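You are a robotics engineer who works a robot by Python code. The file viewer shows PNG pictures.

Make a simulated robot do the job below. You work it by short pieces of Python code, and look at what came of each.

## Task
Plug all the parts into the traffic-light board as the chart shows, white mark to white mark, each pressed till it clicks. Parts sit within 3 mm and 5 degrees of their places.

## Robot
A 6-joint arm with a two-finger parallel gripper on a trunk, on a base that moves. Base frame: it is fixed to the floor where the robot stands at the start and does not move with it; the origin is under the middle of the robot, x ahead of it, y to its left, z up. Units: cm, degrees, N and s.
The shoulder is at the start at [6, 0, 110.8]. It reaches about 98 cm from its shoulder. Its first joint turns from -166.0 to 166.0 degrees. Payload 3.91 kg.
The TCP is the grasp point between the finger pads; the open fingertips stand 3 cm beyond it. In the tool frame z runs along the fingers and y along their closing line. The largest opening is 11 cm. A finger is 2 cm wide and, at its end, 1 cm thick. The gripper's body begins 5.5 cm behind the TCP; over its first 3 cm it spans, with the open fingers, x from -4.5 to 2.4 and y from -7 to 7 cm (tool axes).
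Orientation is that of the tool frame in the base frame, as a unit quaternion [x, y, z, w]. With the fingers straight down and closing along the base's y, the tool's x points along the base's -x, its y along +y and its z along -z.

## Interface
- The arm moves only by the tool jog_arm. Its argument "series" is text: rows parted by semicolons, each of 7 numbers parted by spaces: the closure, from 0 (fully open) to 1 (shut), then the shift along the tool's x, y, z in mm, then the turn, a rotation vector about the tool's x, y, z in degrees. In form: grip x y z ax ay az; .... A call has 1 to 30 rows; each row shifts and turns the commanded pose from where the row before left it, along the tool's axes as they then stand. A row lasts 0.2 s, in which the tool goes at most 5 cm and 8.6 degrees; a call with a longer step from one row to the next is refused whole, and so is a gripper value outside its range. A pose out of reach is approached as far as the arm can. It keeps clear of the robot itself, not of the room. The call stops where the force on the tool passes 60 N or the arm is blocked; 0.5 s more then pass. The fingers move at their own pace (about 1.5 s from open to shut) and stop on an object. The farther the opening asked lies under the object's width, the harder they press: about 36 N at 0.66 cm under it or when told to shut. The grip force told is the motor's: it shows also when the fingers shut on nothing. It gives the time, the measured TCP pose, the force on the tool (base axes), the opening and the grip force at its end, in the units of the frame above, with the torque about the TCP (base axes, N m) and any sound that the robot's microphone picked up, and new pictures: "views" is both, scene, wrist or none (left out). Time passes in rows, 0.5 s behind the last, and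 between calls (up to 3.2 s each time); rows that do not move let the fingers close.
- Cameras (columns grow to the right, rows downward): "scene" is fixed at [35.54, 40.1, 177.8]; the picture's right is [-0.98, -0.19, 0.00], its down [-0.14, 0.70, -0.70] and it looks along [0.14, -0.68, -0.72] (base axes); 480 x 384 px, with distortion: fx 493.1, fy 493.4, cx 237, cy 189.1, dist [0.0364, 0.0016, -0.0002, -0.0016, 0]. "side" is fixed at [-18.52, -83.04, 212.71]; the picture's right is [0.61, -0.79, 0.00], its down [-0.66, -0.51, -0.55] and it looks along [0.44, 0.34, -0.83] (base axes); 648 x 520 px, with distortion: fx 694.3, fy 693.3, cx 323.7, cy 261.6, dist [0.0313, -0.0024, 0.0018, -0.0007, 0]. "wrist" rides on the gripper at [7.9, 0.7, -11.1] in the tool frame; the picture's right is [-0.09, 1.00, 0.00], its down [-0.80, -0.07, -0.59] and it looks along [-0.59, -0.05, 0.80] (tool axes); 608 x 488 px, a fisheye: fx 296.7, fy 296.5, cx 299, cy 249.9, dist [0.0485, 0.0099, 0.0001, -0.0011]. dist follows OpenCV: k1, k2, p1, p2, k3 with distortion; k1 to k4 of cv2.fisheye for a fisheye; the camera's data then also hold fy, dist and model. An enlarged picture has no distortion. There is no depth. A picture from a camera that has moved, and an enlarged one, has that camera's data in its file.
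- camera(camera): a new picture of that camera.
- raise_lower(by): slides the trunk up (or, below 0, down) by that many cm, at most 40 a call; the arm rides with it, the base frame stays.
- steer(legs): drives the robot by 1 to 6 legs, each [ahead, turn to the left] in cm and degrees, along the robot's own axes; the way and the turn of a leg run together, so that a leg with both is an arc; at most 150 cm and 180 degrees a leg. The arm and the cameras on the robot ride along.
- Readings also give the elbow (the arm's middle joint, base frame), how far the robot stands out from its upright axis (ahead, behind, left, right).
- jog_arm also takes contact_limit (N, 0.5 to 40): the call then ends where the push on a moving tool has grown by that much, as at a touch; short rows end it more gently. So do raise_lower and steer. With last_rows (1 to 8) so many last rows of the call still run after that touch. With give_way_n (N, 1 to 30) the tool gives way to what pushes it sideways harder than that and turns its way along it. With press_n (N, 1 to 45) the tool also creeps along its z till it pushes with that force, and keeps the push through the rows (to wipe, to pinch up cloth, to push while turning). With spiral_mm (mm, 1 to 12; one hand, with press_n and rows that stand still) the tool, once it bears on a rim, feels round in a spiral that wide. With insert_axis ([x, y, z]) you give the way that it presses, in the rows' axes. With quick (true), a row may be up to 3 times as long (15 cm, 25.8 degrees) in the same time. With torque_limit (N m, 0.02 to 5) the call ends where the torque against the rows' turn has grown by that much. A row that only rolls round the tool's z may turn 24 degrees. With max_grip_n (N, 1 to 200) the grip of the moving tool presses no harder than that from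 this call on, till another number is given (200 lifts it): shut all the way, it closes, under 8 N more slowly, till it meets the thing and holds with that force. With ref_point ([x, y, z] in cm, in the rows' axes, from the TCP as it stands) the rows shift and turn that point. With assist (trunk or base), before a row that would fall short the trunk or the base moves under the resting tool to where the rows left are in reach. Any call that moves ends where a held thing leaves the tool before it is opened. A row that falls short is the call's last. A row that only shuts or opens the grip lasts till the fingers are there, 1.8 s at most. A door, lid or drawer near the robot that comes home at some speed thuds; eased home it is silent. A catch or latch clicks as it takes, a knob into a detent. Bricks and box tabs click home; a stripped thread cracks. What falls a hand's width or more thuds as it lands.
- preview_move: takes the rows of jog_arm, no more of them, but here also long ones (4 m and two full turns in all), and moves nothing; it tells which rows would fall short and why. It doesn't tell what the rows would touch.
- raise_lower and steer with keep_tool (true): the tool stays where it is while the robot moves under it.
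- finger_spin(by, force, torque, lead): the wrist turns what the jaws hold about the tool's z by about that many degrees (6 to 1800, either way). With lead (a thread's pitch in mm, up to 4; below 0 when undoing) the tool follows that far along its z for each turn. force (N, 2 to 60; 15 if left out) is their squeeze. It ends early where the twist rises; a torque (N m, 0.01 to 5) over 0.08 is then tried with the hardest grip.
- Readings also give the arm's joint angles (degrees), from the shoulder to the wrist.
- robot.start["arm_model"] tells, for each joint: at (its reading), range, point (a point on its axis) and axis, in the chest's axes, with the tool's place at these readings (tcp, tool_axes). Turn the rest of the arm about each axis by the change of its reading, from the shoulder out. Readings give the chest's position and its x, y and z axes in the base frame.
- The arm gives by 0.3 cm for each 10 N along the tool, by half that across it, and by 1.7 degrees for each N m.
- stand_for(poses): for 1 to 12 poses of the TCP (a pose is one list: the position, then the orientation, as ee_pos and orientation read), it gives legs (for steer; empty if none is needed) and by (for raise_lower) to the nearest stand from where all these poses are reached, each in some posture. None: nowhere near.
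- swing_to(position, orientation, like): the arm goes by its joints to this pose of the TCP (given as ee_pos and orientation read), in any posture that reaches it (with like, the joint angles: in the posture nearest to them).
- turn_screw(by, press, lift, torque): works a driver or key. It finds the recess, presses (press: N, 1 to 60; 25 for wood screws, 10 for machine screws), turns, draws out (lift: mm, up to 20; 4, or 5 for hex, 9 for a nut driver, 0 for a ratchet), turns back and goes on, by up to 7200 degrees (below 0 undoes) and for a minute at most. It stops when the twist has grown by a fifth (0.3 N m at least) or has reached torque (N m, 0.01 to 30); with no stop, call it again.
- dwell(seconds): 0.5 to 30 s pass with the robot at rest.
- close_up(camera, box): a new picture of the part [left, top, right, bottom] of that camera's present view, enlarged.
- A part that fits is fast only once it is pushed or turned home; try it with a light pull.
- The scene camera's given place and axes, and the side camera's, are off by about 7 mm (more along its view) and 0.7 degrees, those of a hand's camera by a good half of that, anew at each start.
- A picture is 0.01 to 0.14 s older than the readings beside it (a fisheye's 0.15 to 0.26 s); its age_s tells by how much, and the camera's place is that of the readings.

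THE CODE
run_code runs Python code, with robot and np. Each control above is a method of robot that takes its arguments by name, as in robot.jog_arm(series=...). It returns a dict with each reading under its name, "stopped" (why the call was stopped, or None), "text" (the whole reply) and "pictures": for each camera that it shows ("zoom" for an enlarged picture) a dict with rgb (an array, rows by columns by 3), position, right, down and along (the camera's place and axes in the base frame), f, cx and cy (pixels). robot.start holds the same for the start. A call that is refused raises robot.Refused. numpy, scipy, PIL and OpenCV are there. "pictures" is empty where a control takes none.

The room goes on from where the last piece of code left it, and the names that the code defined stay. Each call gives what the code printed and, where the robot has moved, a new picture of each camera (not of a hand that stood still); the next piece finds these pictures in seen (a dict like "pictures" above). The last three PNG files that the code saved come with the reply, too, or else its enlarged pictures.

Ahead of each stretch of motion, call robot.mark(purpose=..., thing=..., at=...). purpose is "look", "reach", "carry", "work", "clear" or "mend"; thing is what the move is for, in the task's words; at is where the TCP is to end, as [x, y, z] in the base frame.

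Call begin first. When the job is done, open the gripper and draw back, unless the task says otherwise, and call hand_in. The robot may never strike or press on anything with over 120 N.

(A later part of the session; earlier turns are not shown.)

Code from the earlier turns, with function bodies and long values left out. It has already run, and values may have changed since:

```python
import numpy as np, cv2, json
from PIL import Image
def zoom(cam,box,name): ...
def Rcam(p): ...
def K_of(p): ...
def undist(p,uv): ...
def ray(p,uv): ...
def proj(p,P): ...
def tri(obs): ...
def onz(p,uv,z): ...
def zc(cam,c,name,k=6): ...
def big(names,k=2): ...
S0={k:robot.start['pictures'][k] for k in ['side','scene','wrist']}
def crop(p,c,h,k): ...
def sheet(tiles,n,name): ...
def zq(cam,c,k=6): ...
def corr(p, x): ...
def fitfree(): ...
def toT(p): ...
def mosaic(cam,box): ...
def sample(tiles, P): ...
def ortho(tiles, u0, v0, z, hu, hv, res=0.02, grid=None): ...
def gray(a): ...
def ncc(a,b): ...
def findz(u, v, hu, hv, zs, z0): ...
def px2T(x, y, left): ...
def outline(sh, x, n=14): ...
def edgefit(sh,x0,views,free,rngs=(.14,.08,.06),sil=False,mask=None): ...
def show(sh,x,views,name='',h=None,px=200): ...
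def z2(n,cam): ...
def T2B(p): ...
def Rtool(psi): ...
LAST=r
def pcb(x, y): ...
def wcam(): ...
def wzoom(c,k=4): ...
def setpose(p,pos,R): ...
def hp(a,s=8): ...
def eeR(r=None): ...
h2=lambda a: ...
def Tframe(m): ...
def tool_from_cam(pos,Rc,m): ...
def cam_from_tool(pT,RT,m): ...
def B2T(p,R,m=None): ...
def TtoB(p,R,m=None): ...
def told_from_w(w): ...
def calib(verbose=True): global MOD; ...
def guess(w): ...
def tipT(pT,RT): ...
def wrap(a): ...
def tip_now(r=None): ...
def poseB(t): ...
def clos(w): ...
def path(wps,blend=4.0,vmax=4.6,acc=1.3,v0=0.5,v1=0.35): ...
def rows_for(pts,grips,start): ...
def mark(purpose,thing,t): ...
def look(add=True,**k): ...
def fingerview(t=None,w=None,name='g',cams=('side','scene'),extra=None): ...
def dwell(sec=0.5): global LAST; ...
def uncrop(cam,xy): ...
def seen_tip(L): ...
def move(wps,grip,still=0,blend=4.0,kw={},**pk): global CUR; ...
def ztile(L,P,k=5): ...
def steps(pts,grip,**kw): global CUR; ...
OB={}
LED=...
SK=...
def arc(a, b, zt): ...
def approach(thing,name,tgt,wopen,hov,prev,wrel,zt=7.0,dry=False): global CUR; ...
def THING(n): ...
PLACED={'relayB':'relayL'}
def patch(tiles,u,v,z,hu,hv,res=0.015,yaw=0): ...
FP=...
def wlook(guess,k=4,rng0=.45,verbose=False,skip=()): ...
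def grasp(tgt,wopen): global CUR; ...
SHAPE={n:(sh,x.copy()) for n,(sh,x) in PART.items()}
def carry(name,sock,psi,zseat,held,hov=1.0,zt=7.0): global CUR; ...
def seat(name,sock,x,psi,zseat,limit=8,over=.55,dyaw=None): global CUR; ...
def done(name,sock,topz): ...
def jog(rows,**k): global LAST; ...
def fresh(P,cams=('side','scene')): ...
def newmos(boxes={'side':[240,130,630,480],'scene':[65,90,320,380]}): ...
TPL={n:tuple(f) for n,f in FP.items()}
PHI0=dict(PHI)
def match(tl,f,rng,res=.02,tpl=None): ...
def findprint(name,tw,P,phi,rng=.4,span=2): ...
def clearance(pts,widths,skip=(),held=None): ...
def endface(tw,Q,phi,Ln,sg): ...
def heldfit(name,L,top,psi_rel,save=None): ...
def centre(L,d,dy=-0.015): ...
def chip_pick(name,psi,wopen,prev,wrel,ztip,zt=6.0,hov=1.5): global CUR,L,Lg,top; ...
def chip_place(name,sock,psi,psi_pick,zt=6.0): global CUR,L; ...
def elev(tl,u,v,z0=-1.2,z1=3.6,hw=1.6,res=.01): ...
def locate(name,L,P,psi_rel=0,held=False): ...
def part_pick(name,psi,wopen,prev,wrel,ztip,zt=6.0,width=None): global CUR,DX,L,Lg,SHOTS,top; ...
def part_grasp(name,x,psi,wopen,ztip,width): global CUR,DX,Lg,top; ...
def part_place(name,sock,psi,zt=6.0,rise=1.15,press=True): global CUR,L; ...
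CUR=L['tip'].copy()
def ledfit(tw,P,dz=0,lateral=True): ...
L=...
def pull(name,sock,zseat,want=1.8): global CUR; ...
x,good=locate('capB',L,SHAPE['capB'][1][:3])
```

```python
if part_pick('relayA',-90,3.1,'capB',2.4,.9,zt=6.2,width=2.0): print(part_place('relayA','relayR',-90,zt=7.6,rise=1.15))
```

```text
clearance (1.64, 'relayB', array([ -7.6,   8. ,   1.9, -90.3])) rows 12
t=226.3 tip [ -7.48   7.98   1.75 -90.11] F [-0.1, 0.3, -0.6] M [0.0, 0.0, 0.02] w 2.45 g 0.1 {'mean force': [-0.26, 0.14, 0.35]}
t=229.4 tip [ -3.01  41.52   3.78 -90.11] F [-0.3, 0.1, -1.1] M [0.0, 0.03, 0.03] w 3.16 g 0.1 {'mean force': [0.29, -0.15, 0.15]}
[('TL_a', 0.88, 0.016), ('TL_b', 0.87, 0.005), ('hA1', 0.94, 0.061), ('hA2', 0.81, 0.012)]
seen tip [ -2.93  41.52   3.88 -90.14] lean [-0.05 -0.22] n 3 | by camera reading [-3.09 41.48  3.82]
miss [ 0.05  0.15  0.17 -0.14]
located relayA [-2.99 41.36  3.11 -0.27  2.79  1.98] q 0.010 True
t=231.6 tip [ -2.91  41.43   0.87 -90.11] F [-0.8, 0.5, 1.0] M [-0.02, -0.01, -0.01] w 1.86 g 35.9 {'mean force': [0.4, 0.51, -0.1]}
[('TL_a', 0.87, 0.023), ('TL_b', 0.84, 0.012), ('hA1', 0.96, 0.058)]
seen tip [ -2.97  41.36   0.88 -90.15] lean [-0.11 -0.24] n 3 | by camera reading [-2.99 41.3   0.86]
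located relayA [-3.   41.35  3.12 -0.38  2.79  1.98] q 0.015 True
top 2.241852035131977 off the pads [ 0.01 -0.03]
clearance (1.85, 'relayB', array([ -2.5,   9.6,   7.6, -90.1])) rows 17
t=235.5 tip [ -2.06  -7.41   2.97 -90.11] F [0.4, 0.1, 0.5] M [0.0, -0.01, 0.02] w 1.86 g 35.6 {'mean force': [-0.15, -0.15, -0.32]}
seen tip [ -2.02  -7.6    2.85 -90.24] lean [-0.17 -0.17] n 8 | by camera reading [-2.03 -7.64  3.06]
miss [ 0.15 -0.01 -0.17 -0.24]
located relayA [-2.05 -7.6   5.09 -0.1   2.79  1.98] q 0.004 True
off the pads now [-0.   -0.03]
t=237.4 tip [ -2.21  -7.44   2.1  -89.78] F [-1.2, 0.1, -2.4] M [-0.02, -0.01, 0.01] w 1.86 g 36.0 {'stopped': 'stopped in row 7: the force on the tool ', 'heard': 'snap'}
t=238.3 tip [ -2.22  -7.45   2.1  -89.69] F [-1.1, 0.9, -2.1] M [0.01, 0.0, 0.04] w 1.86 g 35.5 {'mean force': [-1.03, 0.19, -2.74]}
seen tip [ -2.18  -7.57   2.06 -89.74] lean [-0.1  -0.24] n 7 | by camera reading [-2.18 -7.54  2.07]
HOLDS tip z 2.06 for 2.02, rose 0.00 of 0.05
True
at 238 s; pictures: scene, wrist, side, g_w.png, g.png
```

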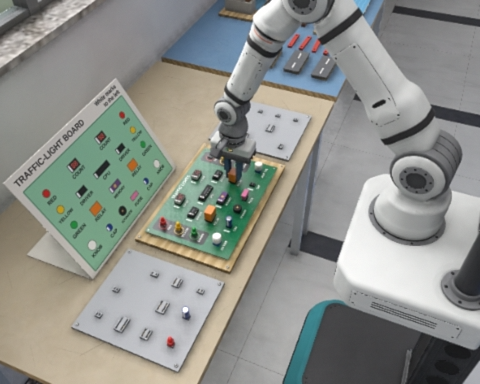

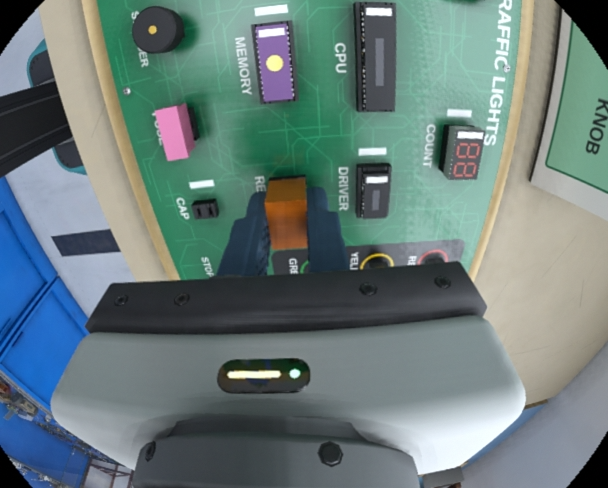

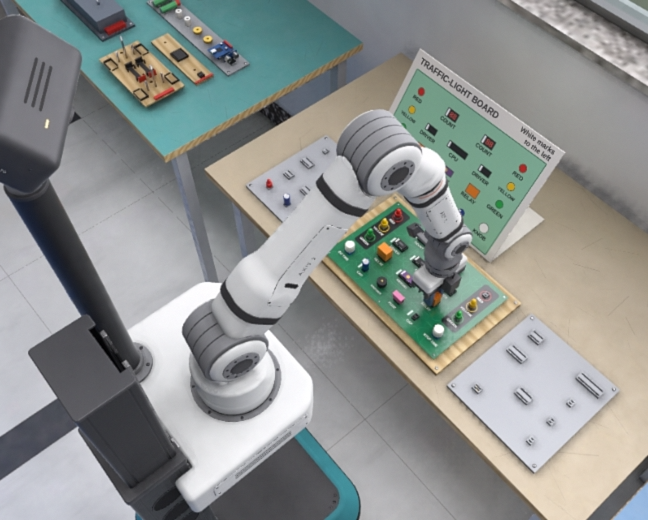

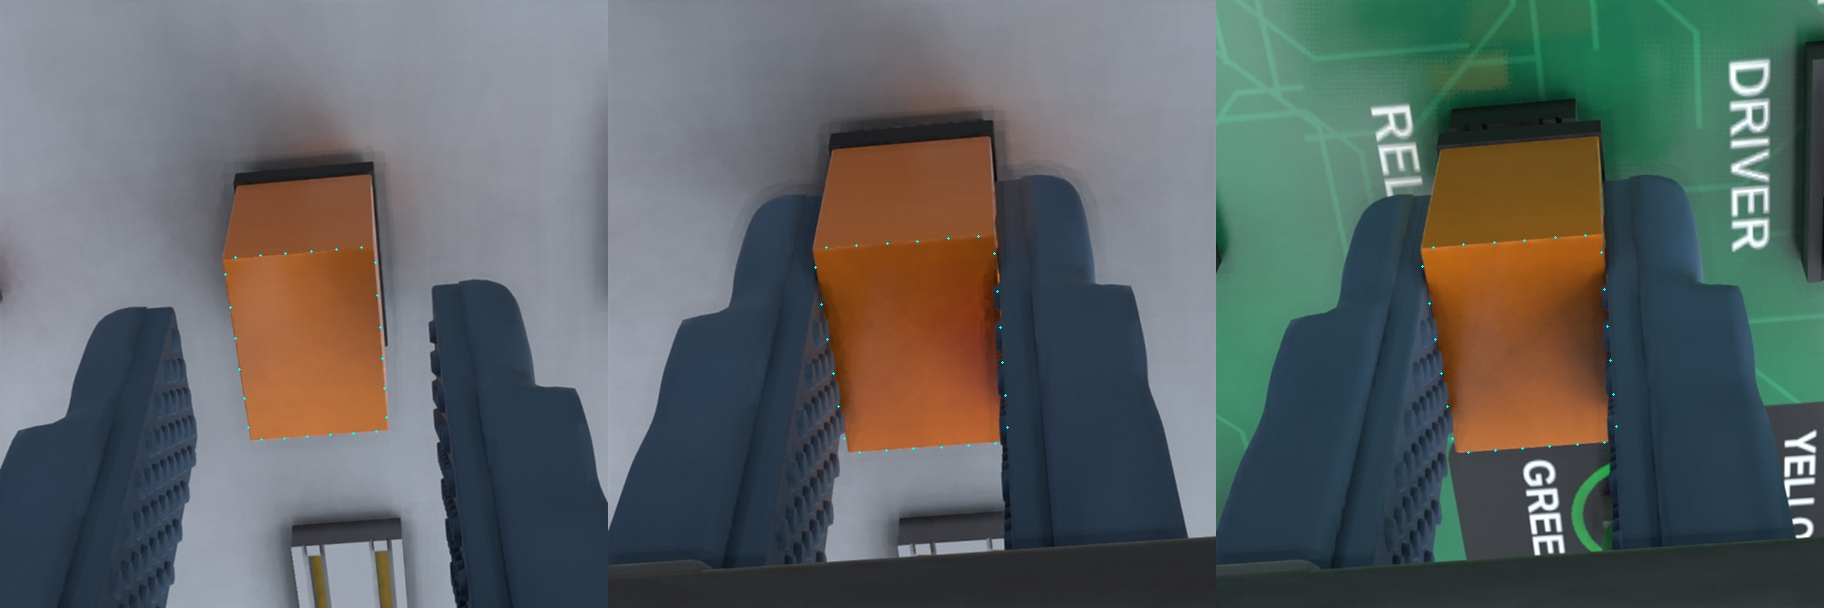

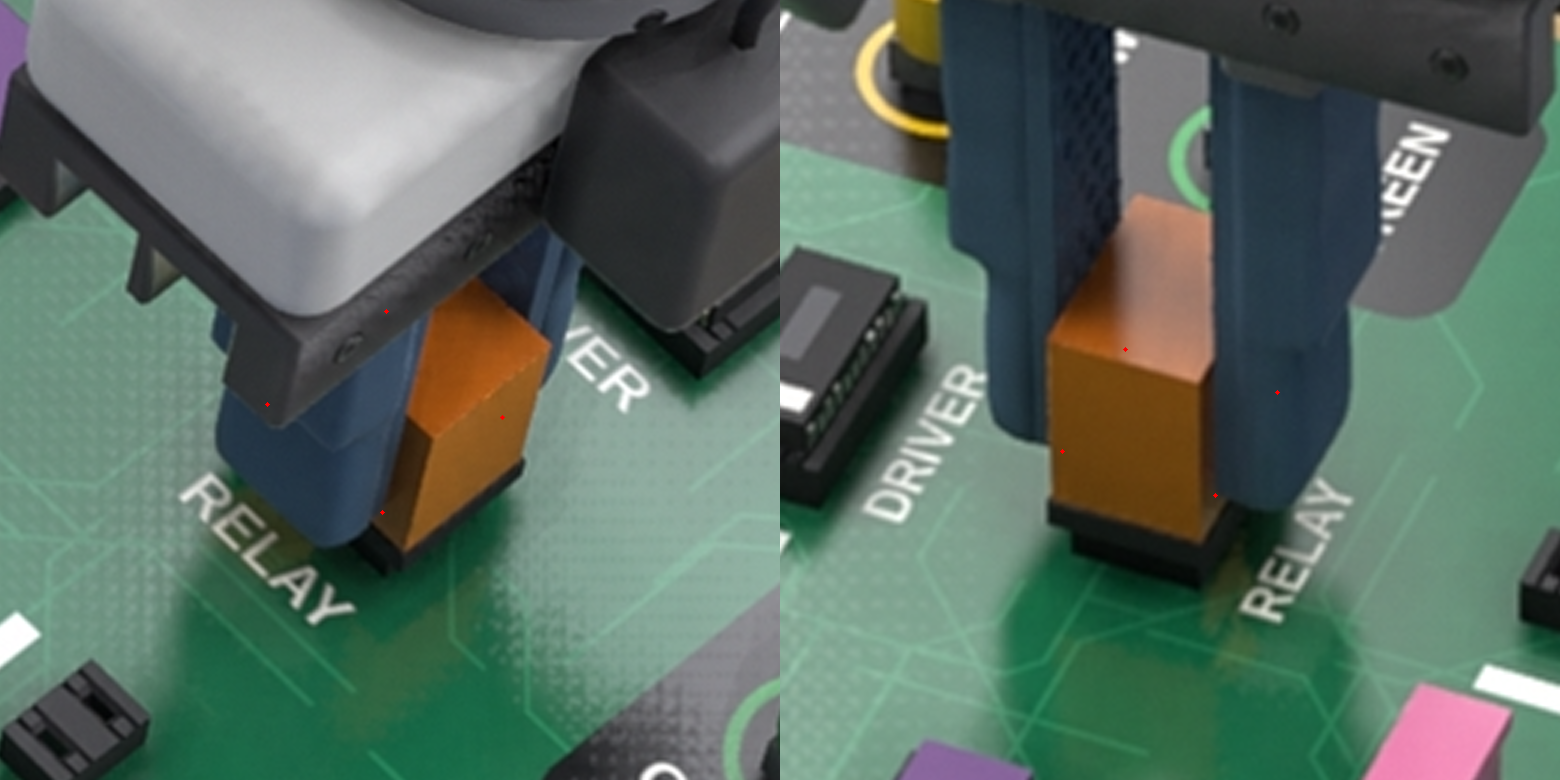

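```python
FP.pop('capA')
if part_pick('capA',-90,2.6,'relayA',2.8,.7,zt=6.8,width=1.58): print(part_place('capA','capR',-90,zt=7.0,rise=1.15))
```

```text
clearance (1.84, 'driverB', array([ -2.2,  -7.6,   2.1, -89.7])) rows 15
t=239.1 tip [ -2.16  -7.42   2.09 -89.78] F [0.0, 0.0, 0.6] M [-0.03, 0.04, -0.01] w 2.75 g 0.1 {'mean force': [-0.34, 0.69, -1.32]}
t=242.6 tip [ -9.09  34.51   3.2  -89.69] F [0.5, -0.4, 0.1] M [-0.03, 0.02, 0.0] w 2.66 g 0.1 {'mean force': [0.1, 0.08, -0.18]}
[('TL_d', 0.83, 0.005), ('hA1', 0.98, 0.006), ('hA2', 0.96, 0.011)]
seen tip [ -9.08  34.45   3.25 -89.85] lean [-0.04 -0.19] n 3 | by camera reading [-9.1  34.22  3.26]
miss [-0.1   0.05  0.05  0.15]
located capA [-8.96 34.45  2.6   1.58] q 0.004 True
t=244.6 tip [ -8.84  34.52   0.69 -90.27] F [-0.2, 0.4, -0.4] M [0.01, 0.02, -0.02] w 1.48 g 35.9 {'mean force': [0.11, 0.03, 0.02]}
[('TL_d', 0.79, 0.001), ('hA1', 0.98, 0.011), ('hA2', 0.96, 0.012)]
seen tip [ -8.89  34.46   0.69 -90.34] lean [-0.11 -0.19] n 3 | by camera reading [-8.91 34.39  0.83]
located capA [-8.92 34.45  2.61  1.58] q 0.009 True
top 1.9262418730661182 off the pads [ 0.01 -0.03]
clearance (1.96, 'capB', array([ -8. ,   6.9,   7. , -90.1])) rows 15
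t=248.2 tip [ -7.35  -8.11   2.81 -89.69] F [-0.8, 0.6, 0.1] M [0.03, 0.01, 0.01] w 1.48 g 36.1 {'mean force': [-0.05, -0.06, -0.09]}
seen tip [ -7.39  -8.07   2.76 -89.73] lean [-0.12 -0.01] n 11 | by camera reading [-7.45 -8.17  2.85]
miss [ 0.16 -0.09 -0.07  0.27]
located capA [-7.4  -8.08  4.68  1.58] q 0.006 True
off the pads now [ 0.02 -0.01]
t=250.3 tip [ -7.59  -7.82   1.99 -90.2 ] F [-0.3, -0.2, 1.4] M [-0.07, -0.02, 0.02] w 1.48 g 35.8 {'stopped': 'stopped in row 8: the force on the tool ', 'heard': 'snap'}
t=251.1 tip [ -7.59  -7.82   1.99 -90.2 ] F [-0.5, 0.5, -2.7] M [0.0, -0.02, 0.0] w 1.48 g 35.7 {'mean force': [-0.32, 0.42, -2.46]}
seen tip [ -7.56  -7.95   1.88 -90.24] lean [-0.11 -0.04] n 10 | by camera reading [-7.63 -7.94  1.99]
HOLDS tip z 1.88 for 1.82, rose 0.00 of 0.09
True
at 251 s; pictures: scene, wrist, side, g_w.png, g.png
```

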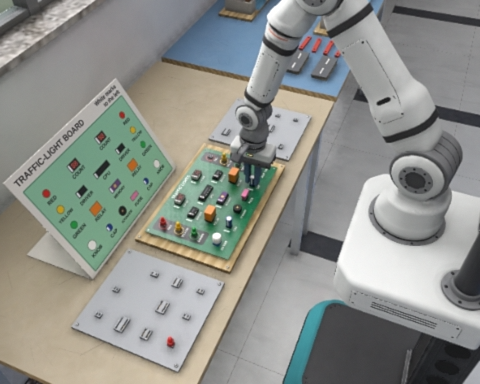

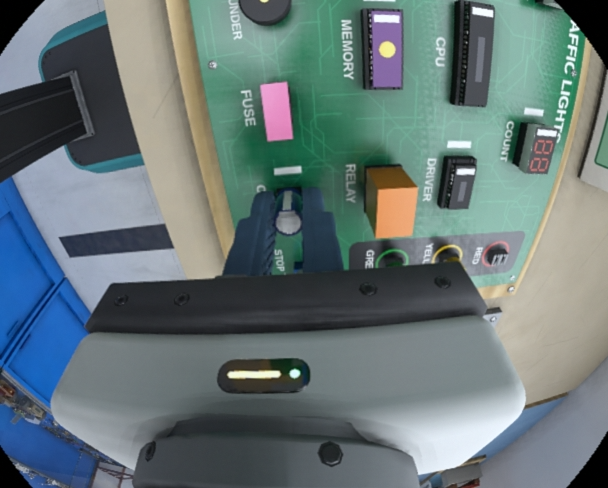

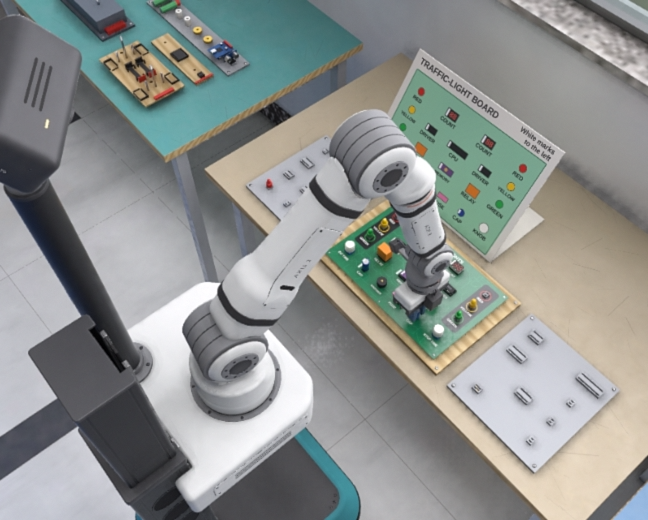

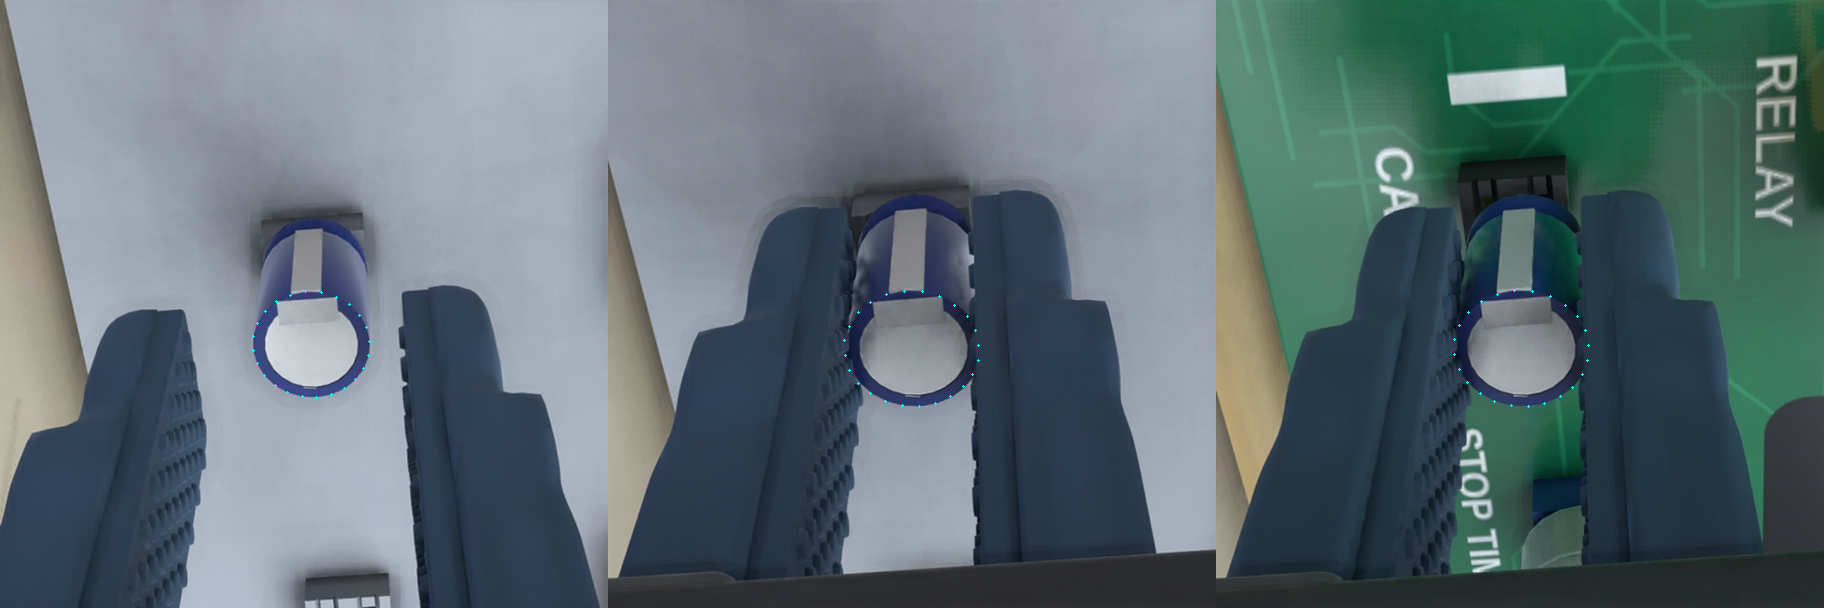

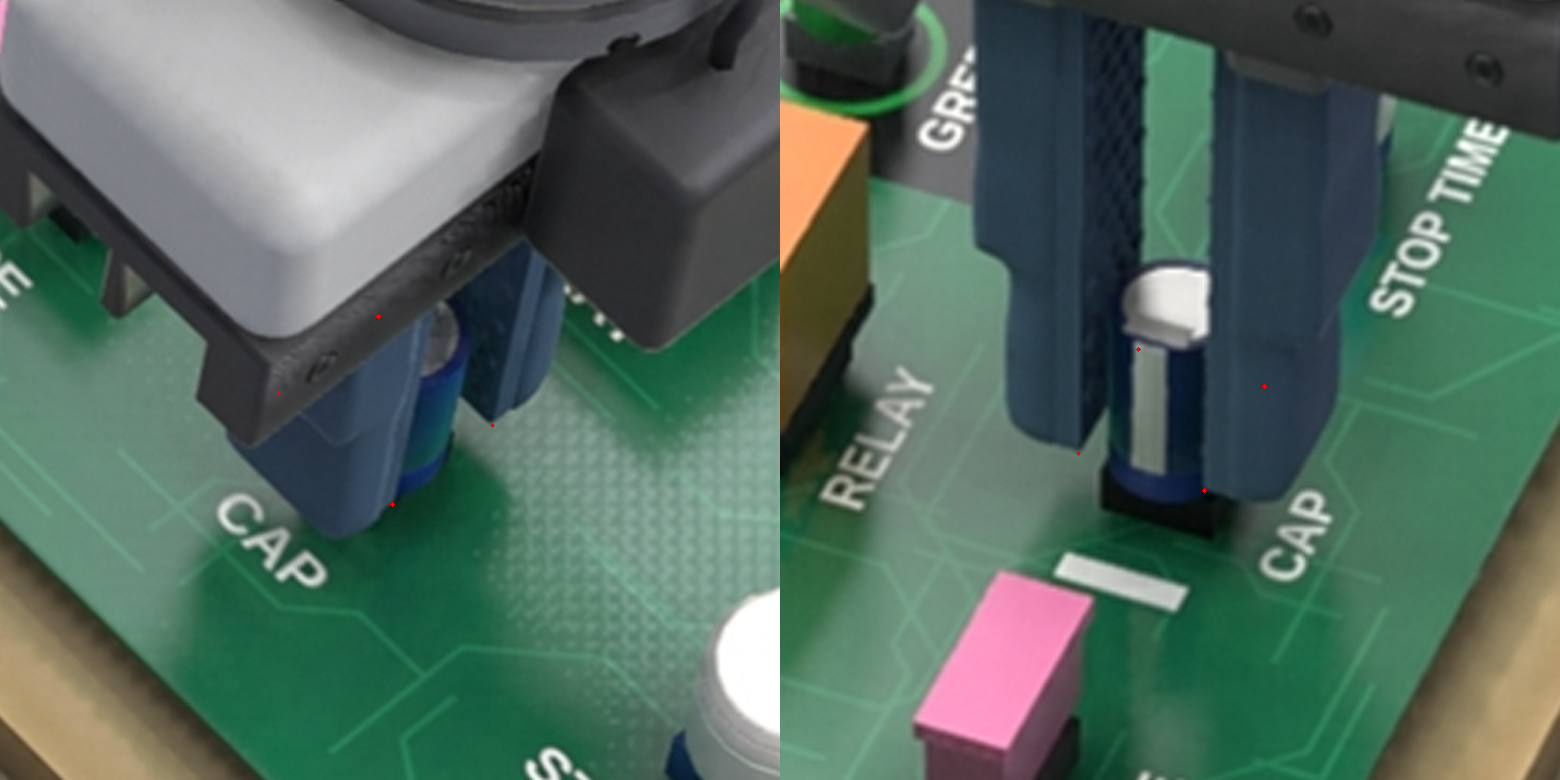

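```python
if part_pick('redB',-90,2.5,'capA',2.4,.35,zt=6.3,width=1.48): print(part_place('redB','redR',-90,zt=7.0,rise=1.17))
```

```text
clearance (1.65, 'relayA', array([ -7.6,  -8. ,   2. , -90.2])) rows 16
t=252.0 tip [ -7.46  -7.87   2.1  -90.2 ] F [1.1, -0.2, -0.7] M [-0.01, 0.02, 0.01] w 2.46 g 0.1 {'mean force': [-0.45, 0.44, -1.06]}
t=255.7 tip [ -8.81  41.53   3.03 -90.2 ] F [0.8, -0.5, 0.2] M [-0.01, 0.0, 0.01] w 2.46 g 0.1 {'mean force': [0.13, 0.17, -0.19]}
[('TL_a', 0.85, 0.02), ('TL_b', 0.88, 0.017), ('hA1', 0.97, 0.048)]
seen tip [ -8.89  41.4    3.21 -90.15] lean [-0.13 -0.13] n 3 | by camera reading [-8.86 41.33  3.21]
miss [ 0.09  0.02  0.16 -0.15]
located redB [-8.95 41.34  2.45  1.48] q -0.034 True
t=257.9 tip [ -8.92  41.36   0.34 -90.2 ] F [0.7, -0.4, 0.2] M [0.03, -0.02, -0.02] w 1.34 g 35.8 {'mean force': [-0.16, 0.12, -0.14]}
[('TL_b', 0.83, 0.013), ('hA1', 0.97, 0.011)]
seen tip [ -8.98  41.32   0.32 -90.01] lean [-0.21 -0.14] n 2 | by camera reading [-8.99 41.38  0.24]
located redB [-8.98 41.34  2.46  1.48] q -0.041 True
top 2.1344807067002156 off the pads [-0.02 -0.  ]
clearance (1.97, 'yellowB', array([  8. , -14. ,   2.5, -90. ])) rows 19
t=262.2 tip [  8.05 -13.91   2.39 -90.2 ] F [-0.5, 0.5, -0.3] M [-0.02, 0.0, -0.03] w 1.34 g 36.3 {'mean force': [-0.09, 0.07, -0.28]}
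[('B_d', 0.91, 0.014), ('tcR', 0.93, 0.005), ('tdR', 0.95, 0.004), ('tyelR', 0.95, 0.004)]
seen tip [  8.09 -14.05   2.35 -90.18] lean [-0.14 -0.13] n 4 | by camera reading [  8.12 -14.08   2.44]
miss [ 0.08 -0.08 -0.14 -0.18]
located redB [  8.06 -14.01   4.48   1.48] q -0.033 True
off the pads now [-0.04 -0.02]
t=264.3 tip [  8.01 -13.93   1.58 -89.78] F [-0.9, -0.4, 1.1] M [0.02, 0.01, 0.0] w 1.34 g 35.8 {'stopped': 'stopped in row 7: the force on the tool ', 'heard': 'snap'}
t=265.2 tip [  8.01 -13.93   1.58 -89.78] F [0.2, -0.4, -1.8] M [0.03, 0.04, 0.02] w 1.34 g 35.9 {'mean force': [-0.12, -0.06, -1.73]}
seen tip [  7.98 -14.01   1.49 -89.7 ] lean [-0.19 -0.13] n 5 | by camera reading [  7.85 -14.08   1.61]
HOLDS tip z 1.49 for 1.49, rose 0.00 of 0.12
True
at 265 s; pictures: scene, wrist, side, g_w.png, g.png
```

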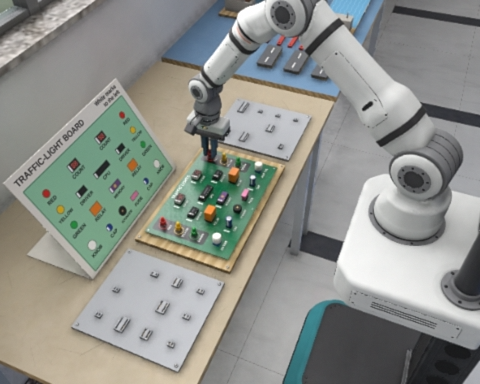

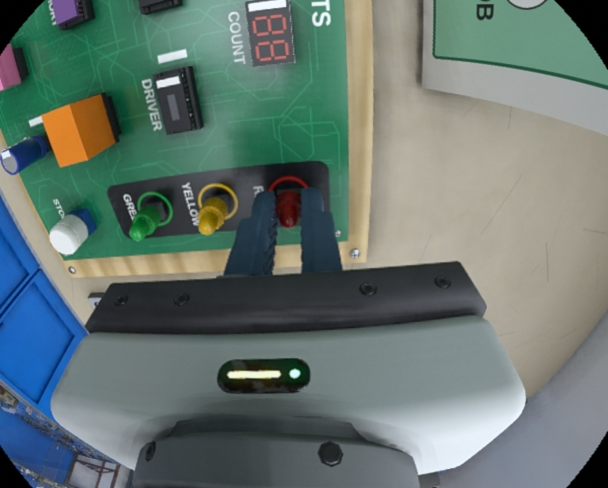

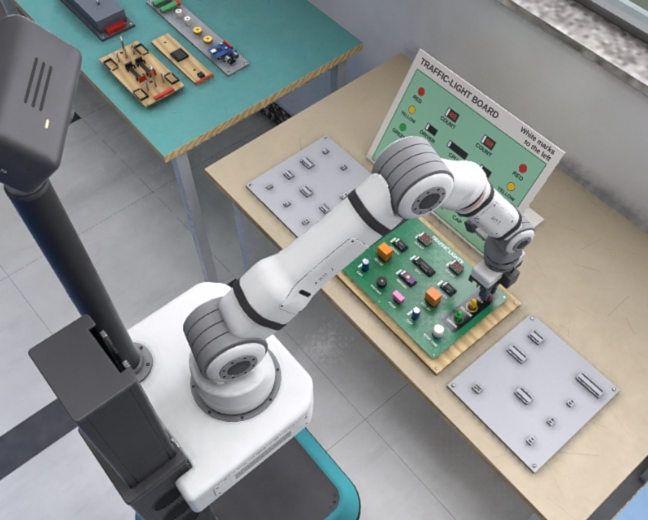

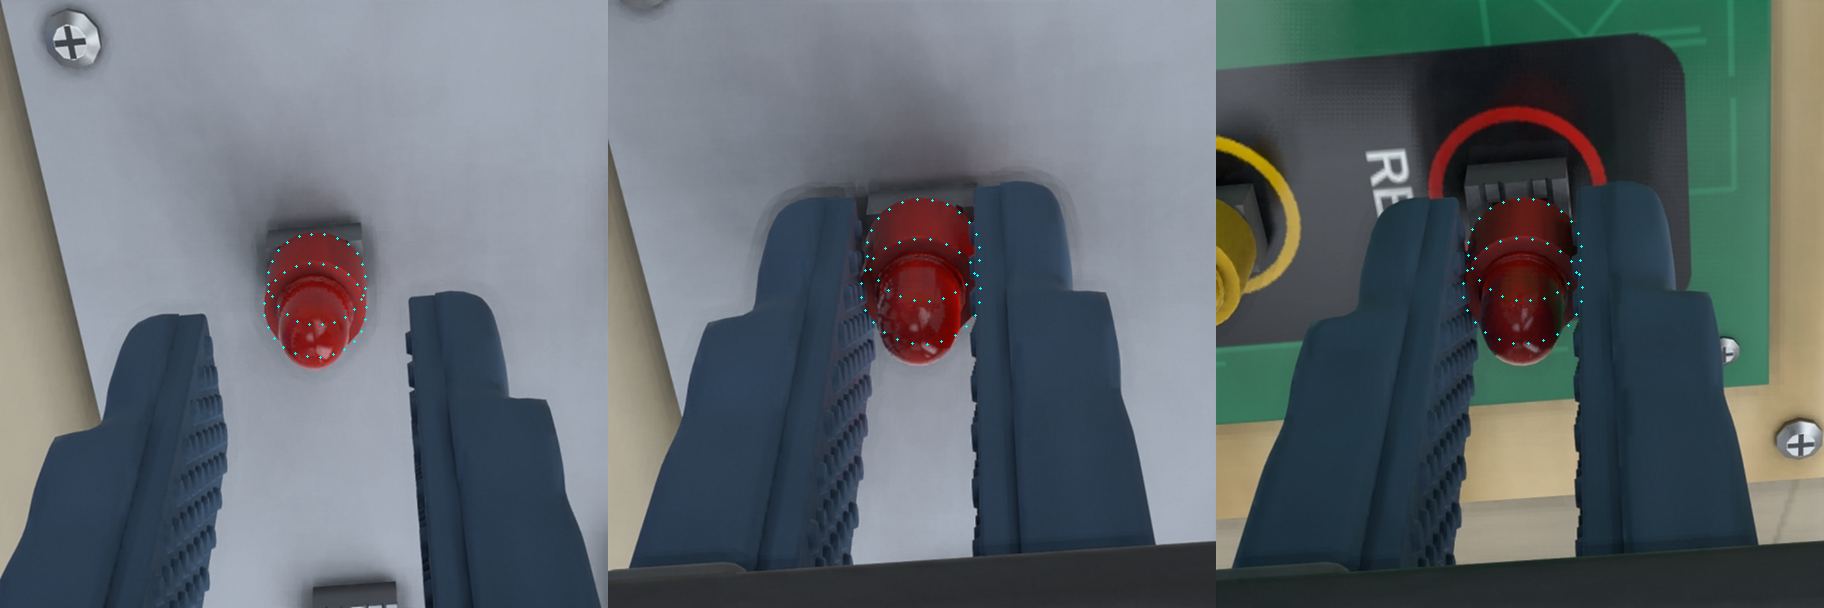

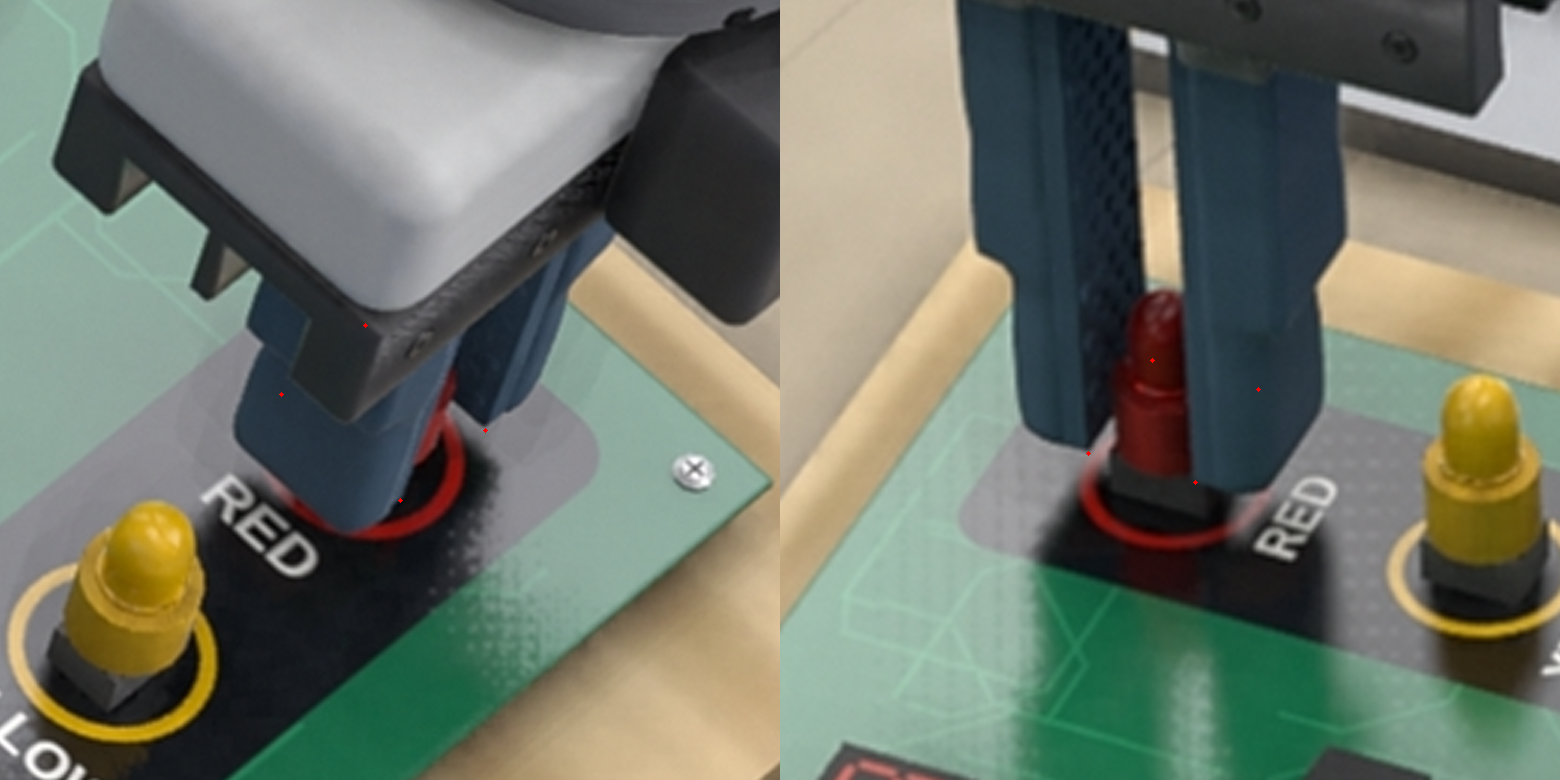

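```python
end=np.array([-3,-20,22,-90.]);mark('clear','red LED',end)
jog(['%.4f 0 0 0 0 0 0'%clos(2.3)])
pts=path([CUR,[CUR[0],CUR[1],12,-90],end],blend=5)
ws=[2.3 if p[2]<6 else 11 for p in pts];print(clearance(np.r_[[CUR],pts],[2.3]+ws,skip=('redB','s_redR')))
rows,_=rows_for(pts,[clos(w) for w in ws],poseB(CUR));CUR=pts[-1].copy()
jog(rows+['0 0 0 0 0 0 0']*3)
L=look(add=False)
M3=newmos({'side':[305,185,530,380],'scene':[130,135,295,275]})
WT=[ztile(L,[u,v,1.5],3.5) for u in (-7,0,7) for v in (-13,-5,4,13)]
Image.fromarray(ortho(WT,0,0,1.7,12.5,19,.027,2)).save('o1.png')
Image.fromarray(ortho(M3['scene'],0,0,1.7,12.5,19,.027,2)).save('o2.png')
Image.fromarray(ortho(M3['side'],0,0,1.7,12.5,19,.027,2)).save('o3.png')
```

```text
t=266.0 tip [  7.98 -13.88   1.71 -89.78] F [0.3, 0.3, -0.2] M [0.01, 0.0, 0.0] w 2.33 g 0.1 {'mean force': [-0.35, 0.09, -1.4]}
(1.2, 'yellowB', array([  8. , -14. ,   1.5, -89.7]))
t=268.7 tip [ -3.   -19.85  22.12 -89.94] F [0.7, -0.2, -0.1] M [-0.02, -0.01, -0.01] w 10.99 g 0.0 {'mean force': [-0.19, 0.46, -0.06]}
seen tip [ -3.02 -20.    22.03 -90.05] lean [-0.18  0.06] n 14 | by camera reading [ -3.14 -20.02  21.98]
at 269 s; pictures: scene, wrist, side, o1.png, o2.png, o3.png
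```

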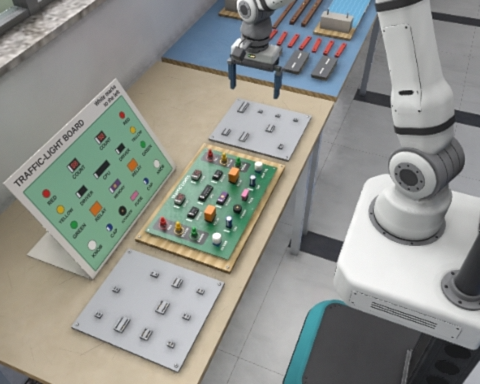

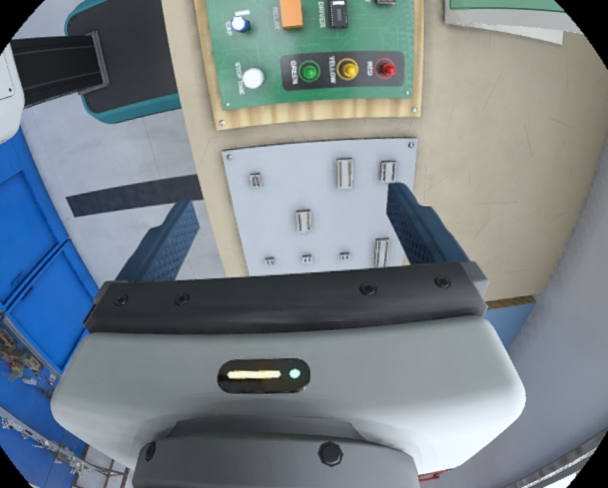

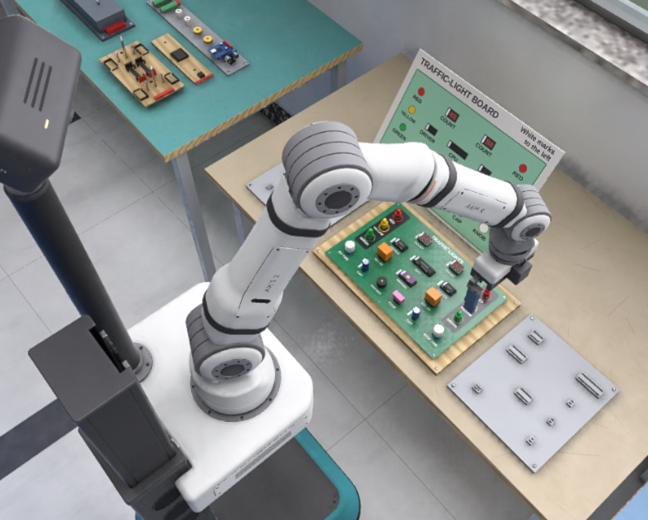

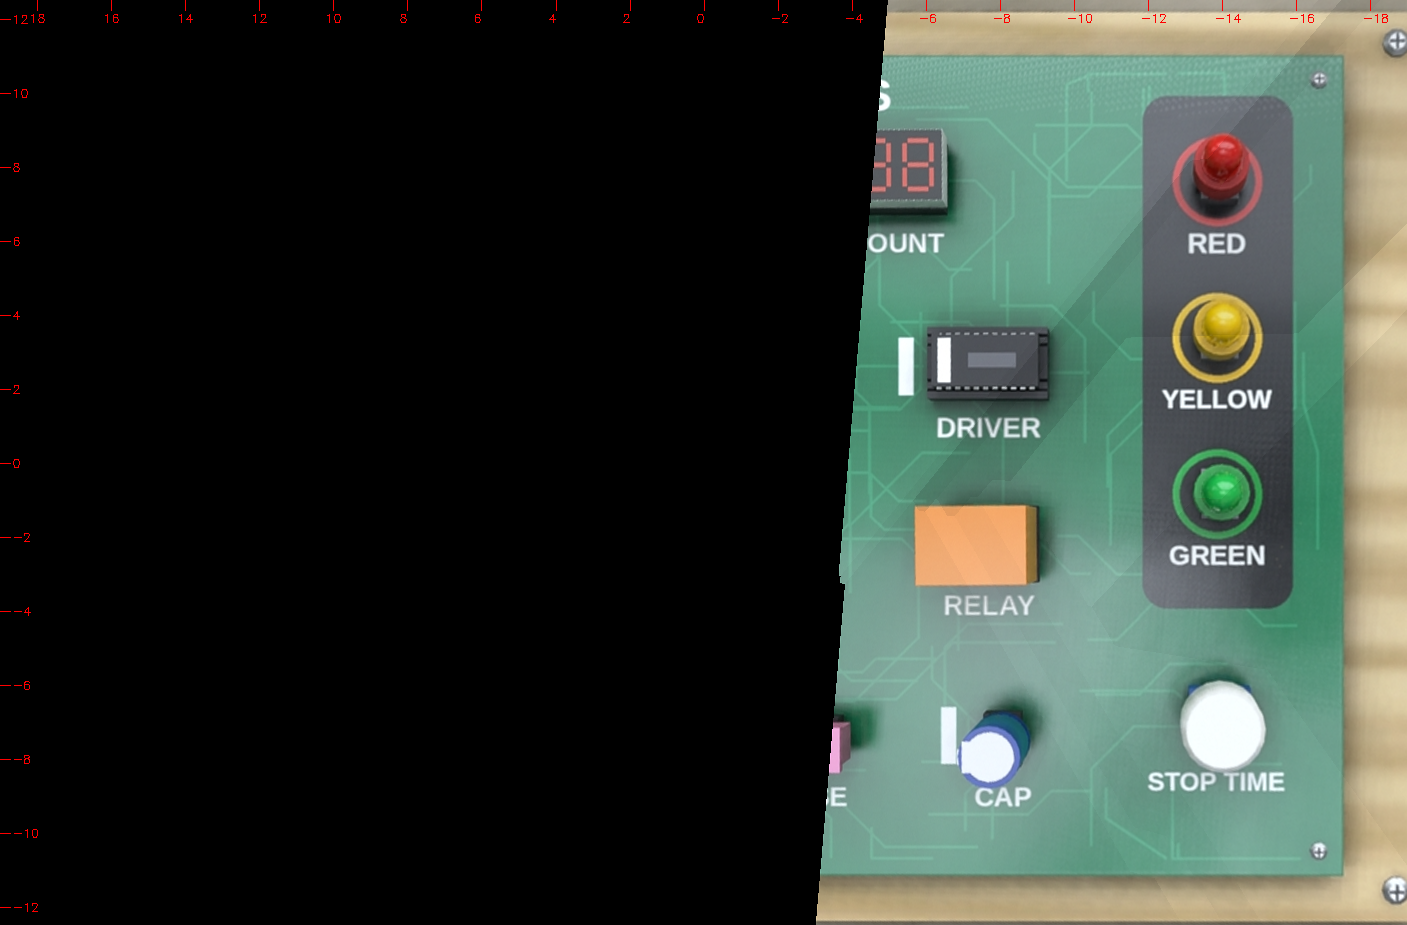

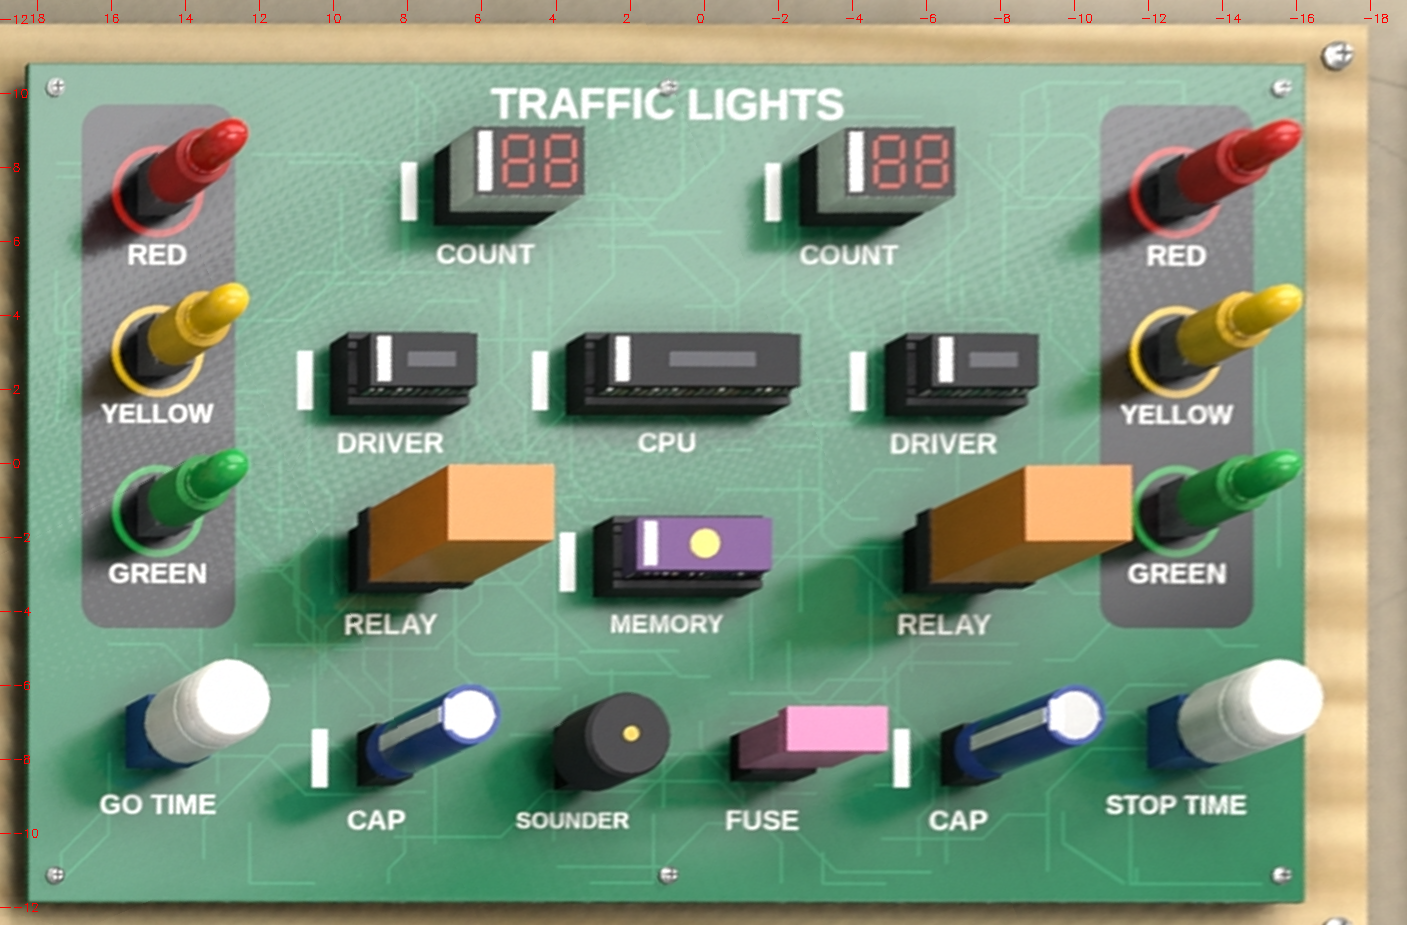

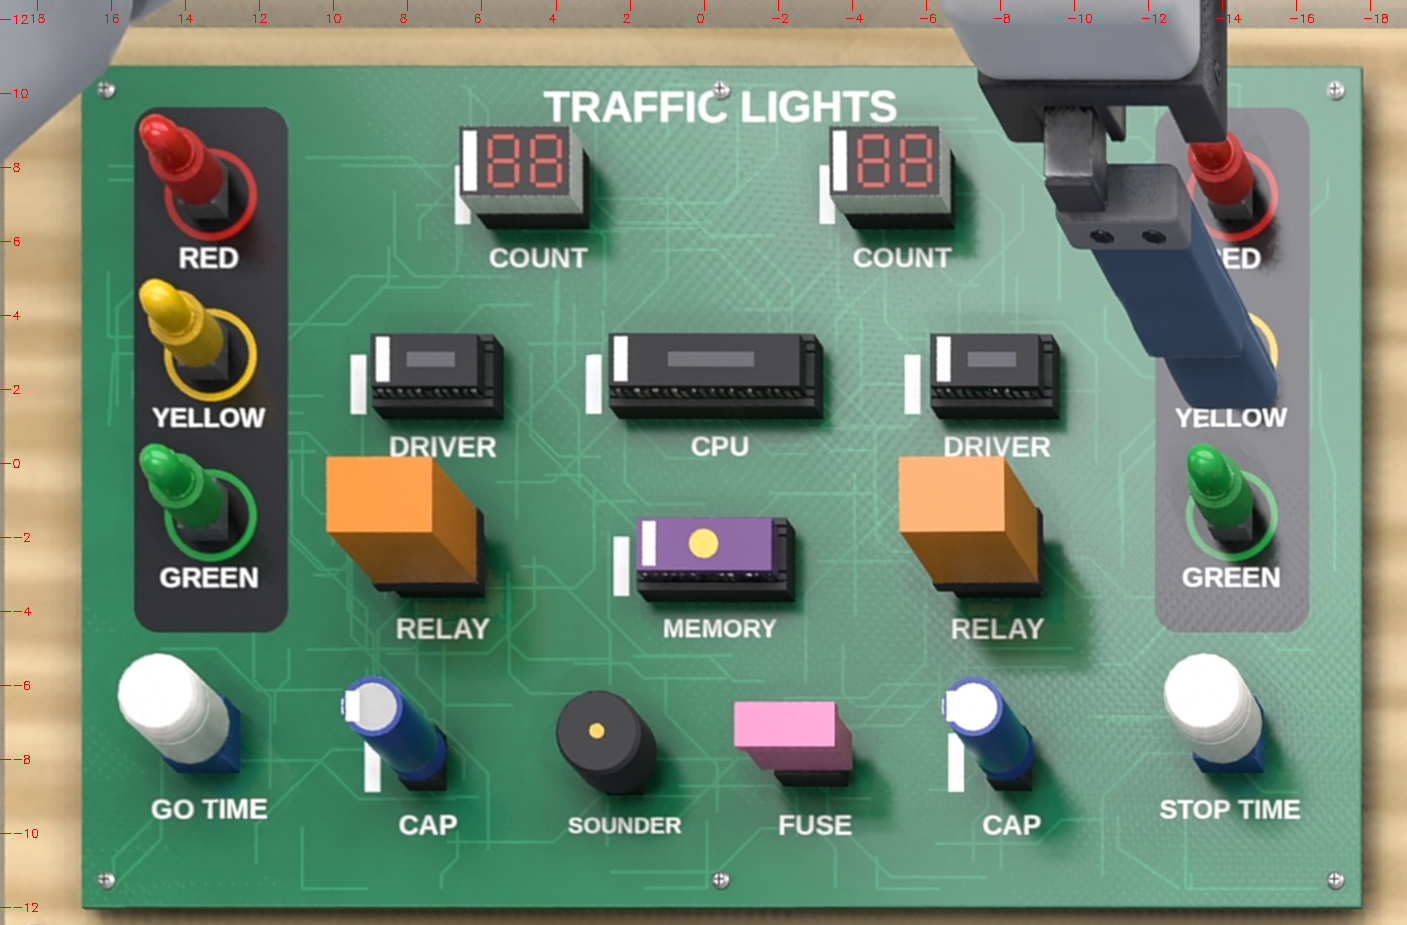

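```python
V3=[M3['side'],M3['scene']]
def print3d(name,sock,z):
    # find the printed top in each camera, then cross the two sight lines
    rays=[];ys=[]
    for tl in V3:
        f=TPL[name];B=[]
        for dy in (np.arange(-3,3.1,.5) if len(f)>5 else [0]):
            Q,sc=match(tl,(*SK[sock],z,f[3]-.08,f[4]-.03,dy+(f[5] if len(f)>5 else 0)-PHI0.get(name,0)),.4,tpl=f);B.append((sc,dy,Q))
        sc,dy,Q=max(B,key=lambda b:b[0]);o=tl[0]['position'];d=(Q-o)/np.linalg.norm(Q-o);rays.append((o,d));ys.append(dy)
    A=sum(np.eye(3)-np.outer(d,d) for o,d in rays);b=sum((np.eye(3)-np.outer(d,d))@o for o,d in rays);return np.linalg.solve(A,b),np.mean(ys)
T=[]
for n,sk in PLACED.items():
    z=OB[n][2]
    if n in TPL: X_,yw=print3d(n,sk,z)
    elif n in LED:
        views=[M3['scene']]+([M3['side']] if sk not in('redR','yellowR') else [WT]);X_=np.array([*SK[sk],z]);yw=0
        T.append(show('c',np.array([*SK[sk],1.17+1.17,1.48]),views,sk,h=1.6));continue
    else:
        sh,x0=SHAPE[n];x=x0.copy();x[:3]=[*SK[sk],z]
        if sh=='r': x[3]=0
        x,e=edgefit(sh,x,V3,[0,1,2,3] if sh=='r' else [0,1,2],rngs=(.1,.06),sil=2);X_=x[:3];yw=x[3] if sh=='r' else 0
    print('%-8s off mm %s  top %.2f (expected %.2f)  turn %.1f'%(sk,np.round((X_[:2]-SK[sk])*10,1),X_[2],z,yw))
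sheet(T,3,'o1')
for n,(u,v) in {'chartL':(366,156)}.items(): pass
r=robot.camera(camera='scene')['pictures']['scene'];a=gray(r['rgb'])[90:270,10:130];b=gray(S0['scene']['rgb'])[90:270,10:130];print('chart shift px',cv2.phaseCorrelate(a,b)[0])
```

```text
relayL   off mm [-0. -0.]  top 4.31 (expected 4.26)  turn 0.1
countL   off mm [-0.2 -0.1]  top 2.03 (expected 2.05)  turn 0.0
driverL  off mm [-0.1 -0.4]  top 1.73 (expected 1.75)  turn 0.0
driverR  off mm [-0.6  0. ]  top 1.75 (expected 1.75)  turn -0.2
countR   off mm [-0.3  0.1]  top 2.05 (expected 2.05)  turn 0.2
cpu      off mm [-0.  -0.2]  top 1.75 (expected 1.75)  turn 0.0
memory   off mm [0.1 0.1]  top 1.74 (expected 1.75)  turn -0.2
fuse     off mm [-0.3  0. ]  top 2.83 (expected 2.77)  turn 0.1
knobR    off mm [0.2 0.1]  top 3.41 (expected 3.33)  turn 0.0
knobL    off mm [ 0.1 -0. ]  top 3.39 (expected 3.33)  turn 0.0
sounder  off mm [-0.3  0. ]  top 2.44 (expected 2.39)  turn 0.0
capL     off mm [0.7 0.6]  top 3.65 (expected 3.75)  turn 0.0
relayR   off mm [-0.2  0.1]  top 4.32 (expected 4.26)  turn 0.4
capR     off mm [0.3 0.3]  top 3.66 (expected 3.75)  turn 0.0
chart shift px (0.0032154297694546585, -0.04660702644174819)
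at 269 s; pictures: o1.png
```

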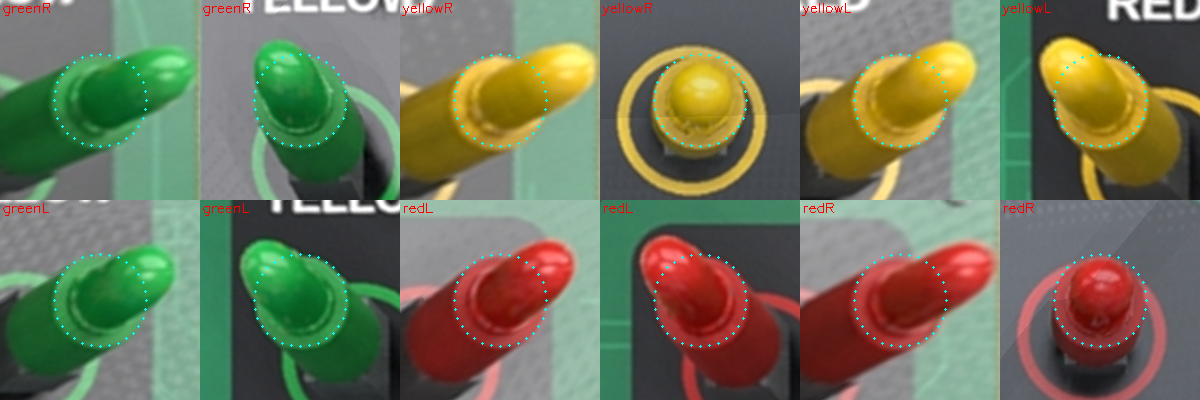

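Request:
hand_in()

```text
Handed in.
```

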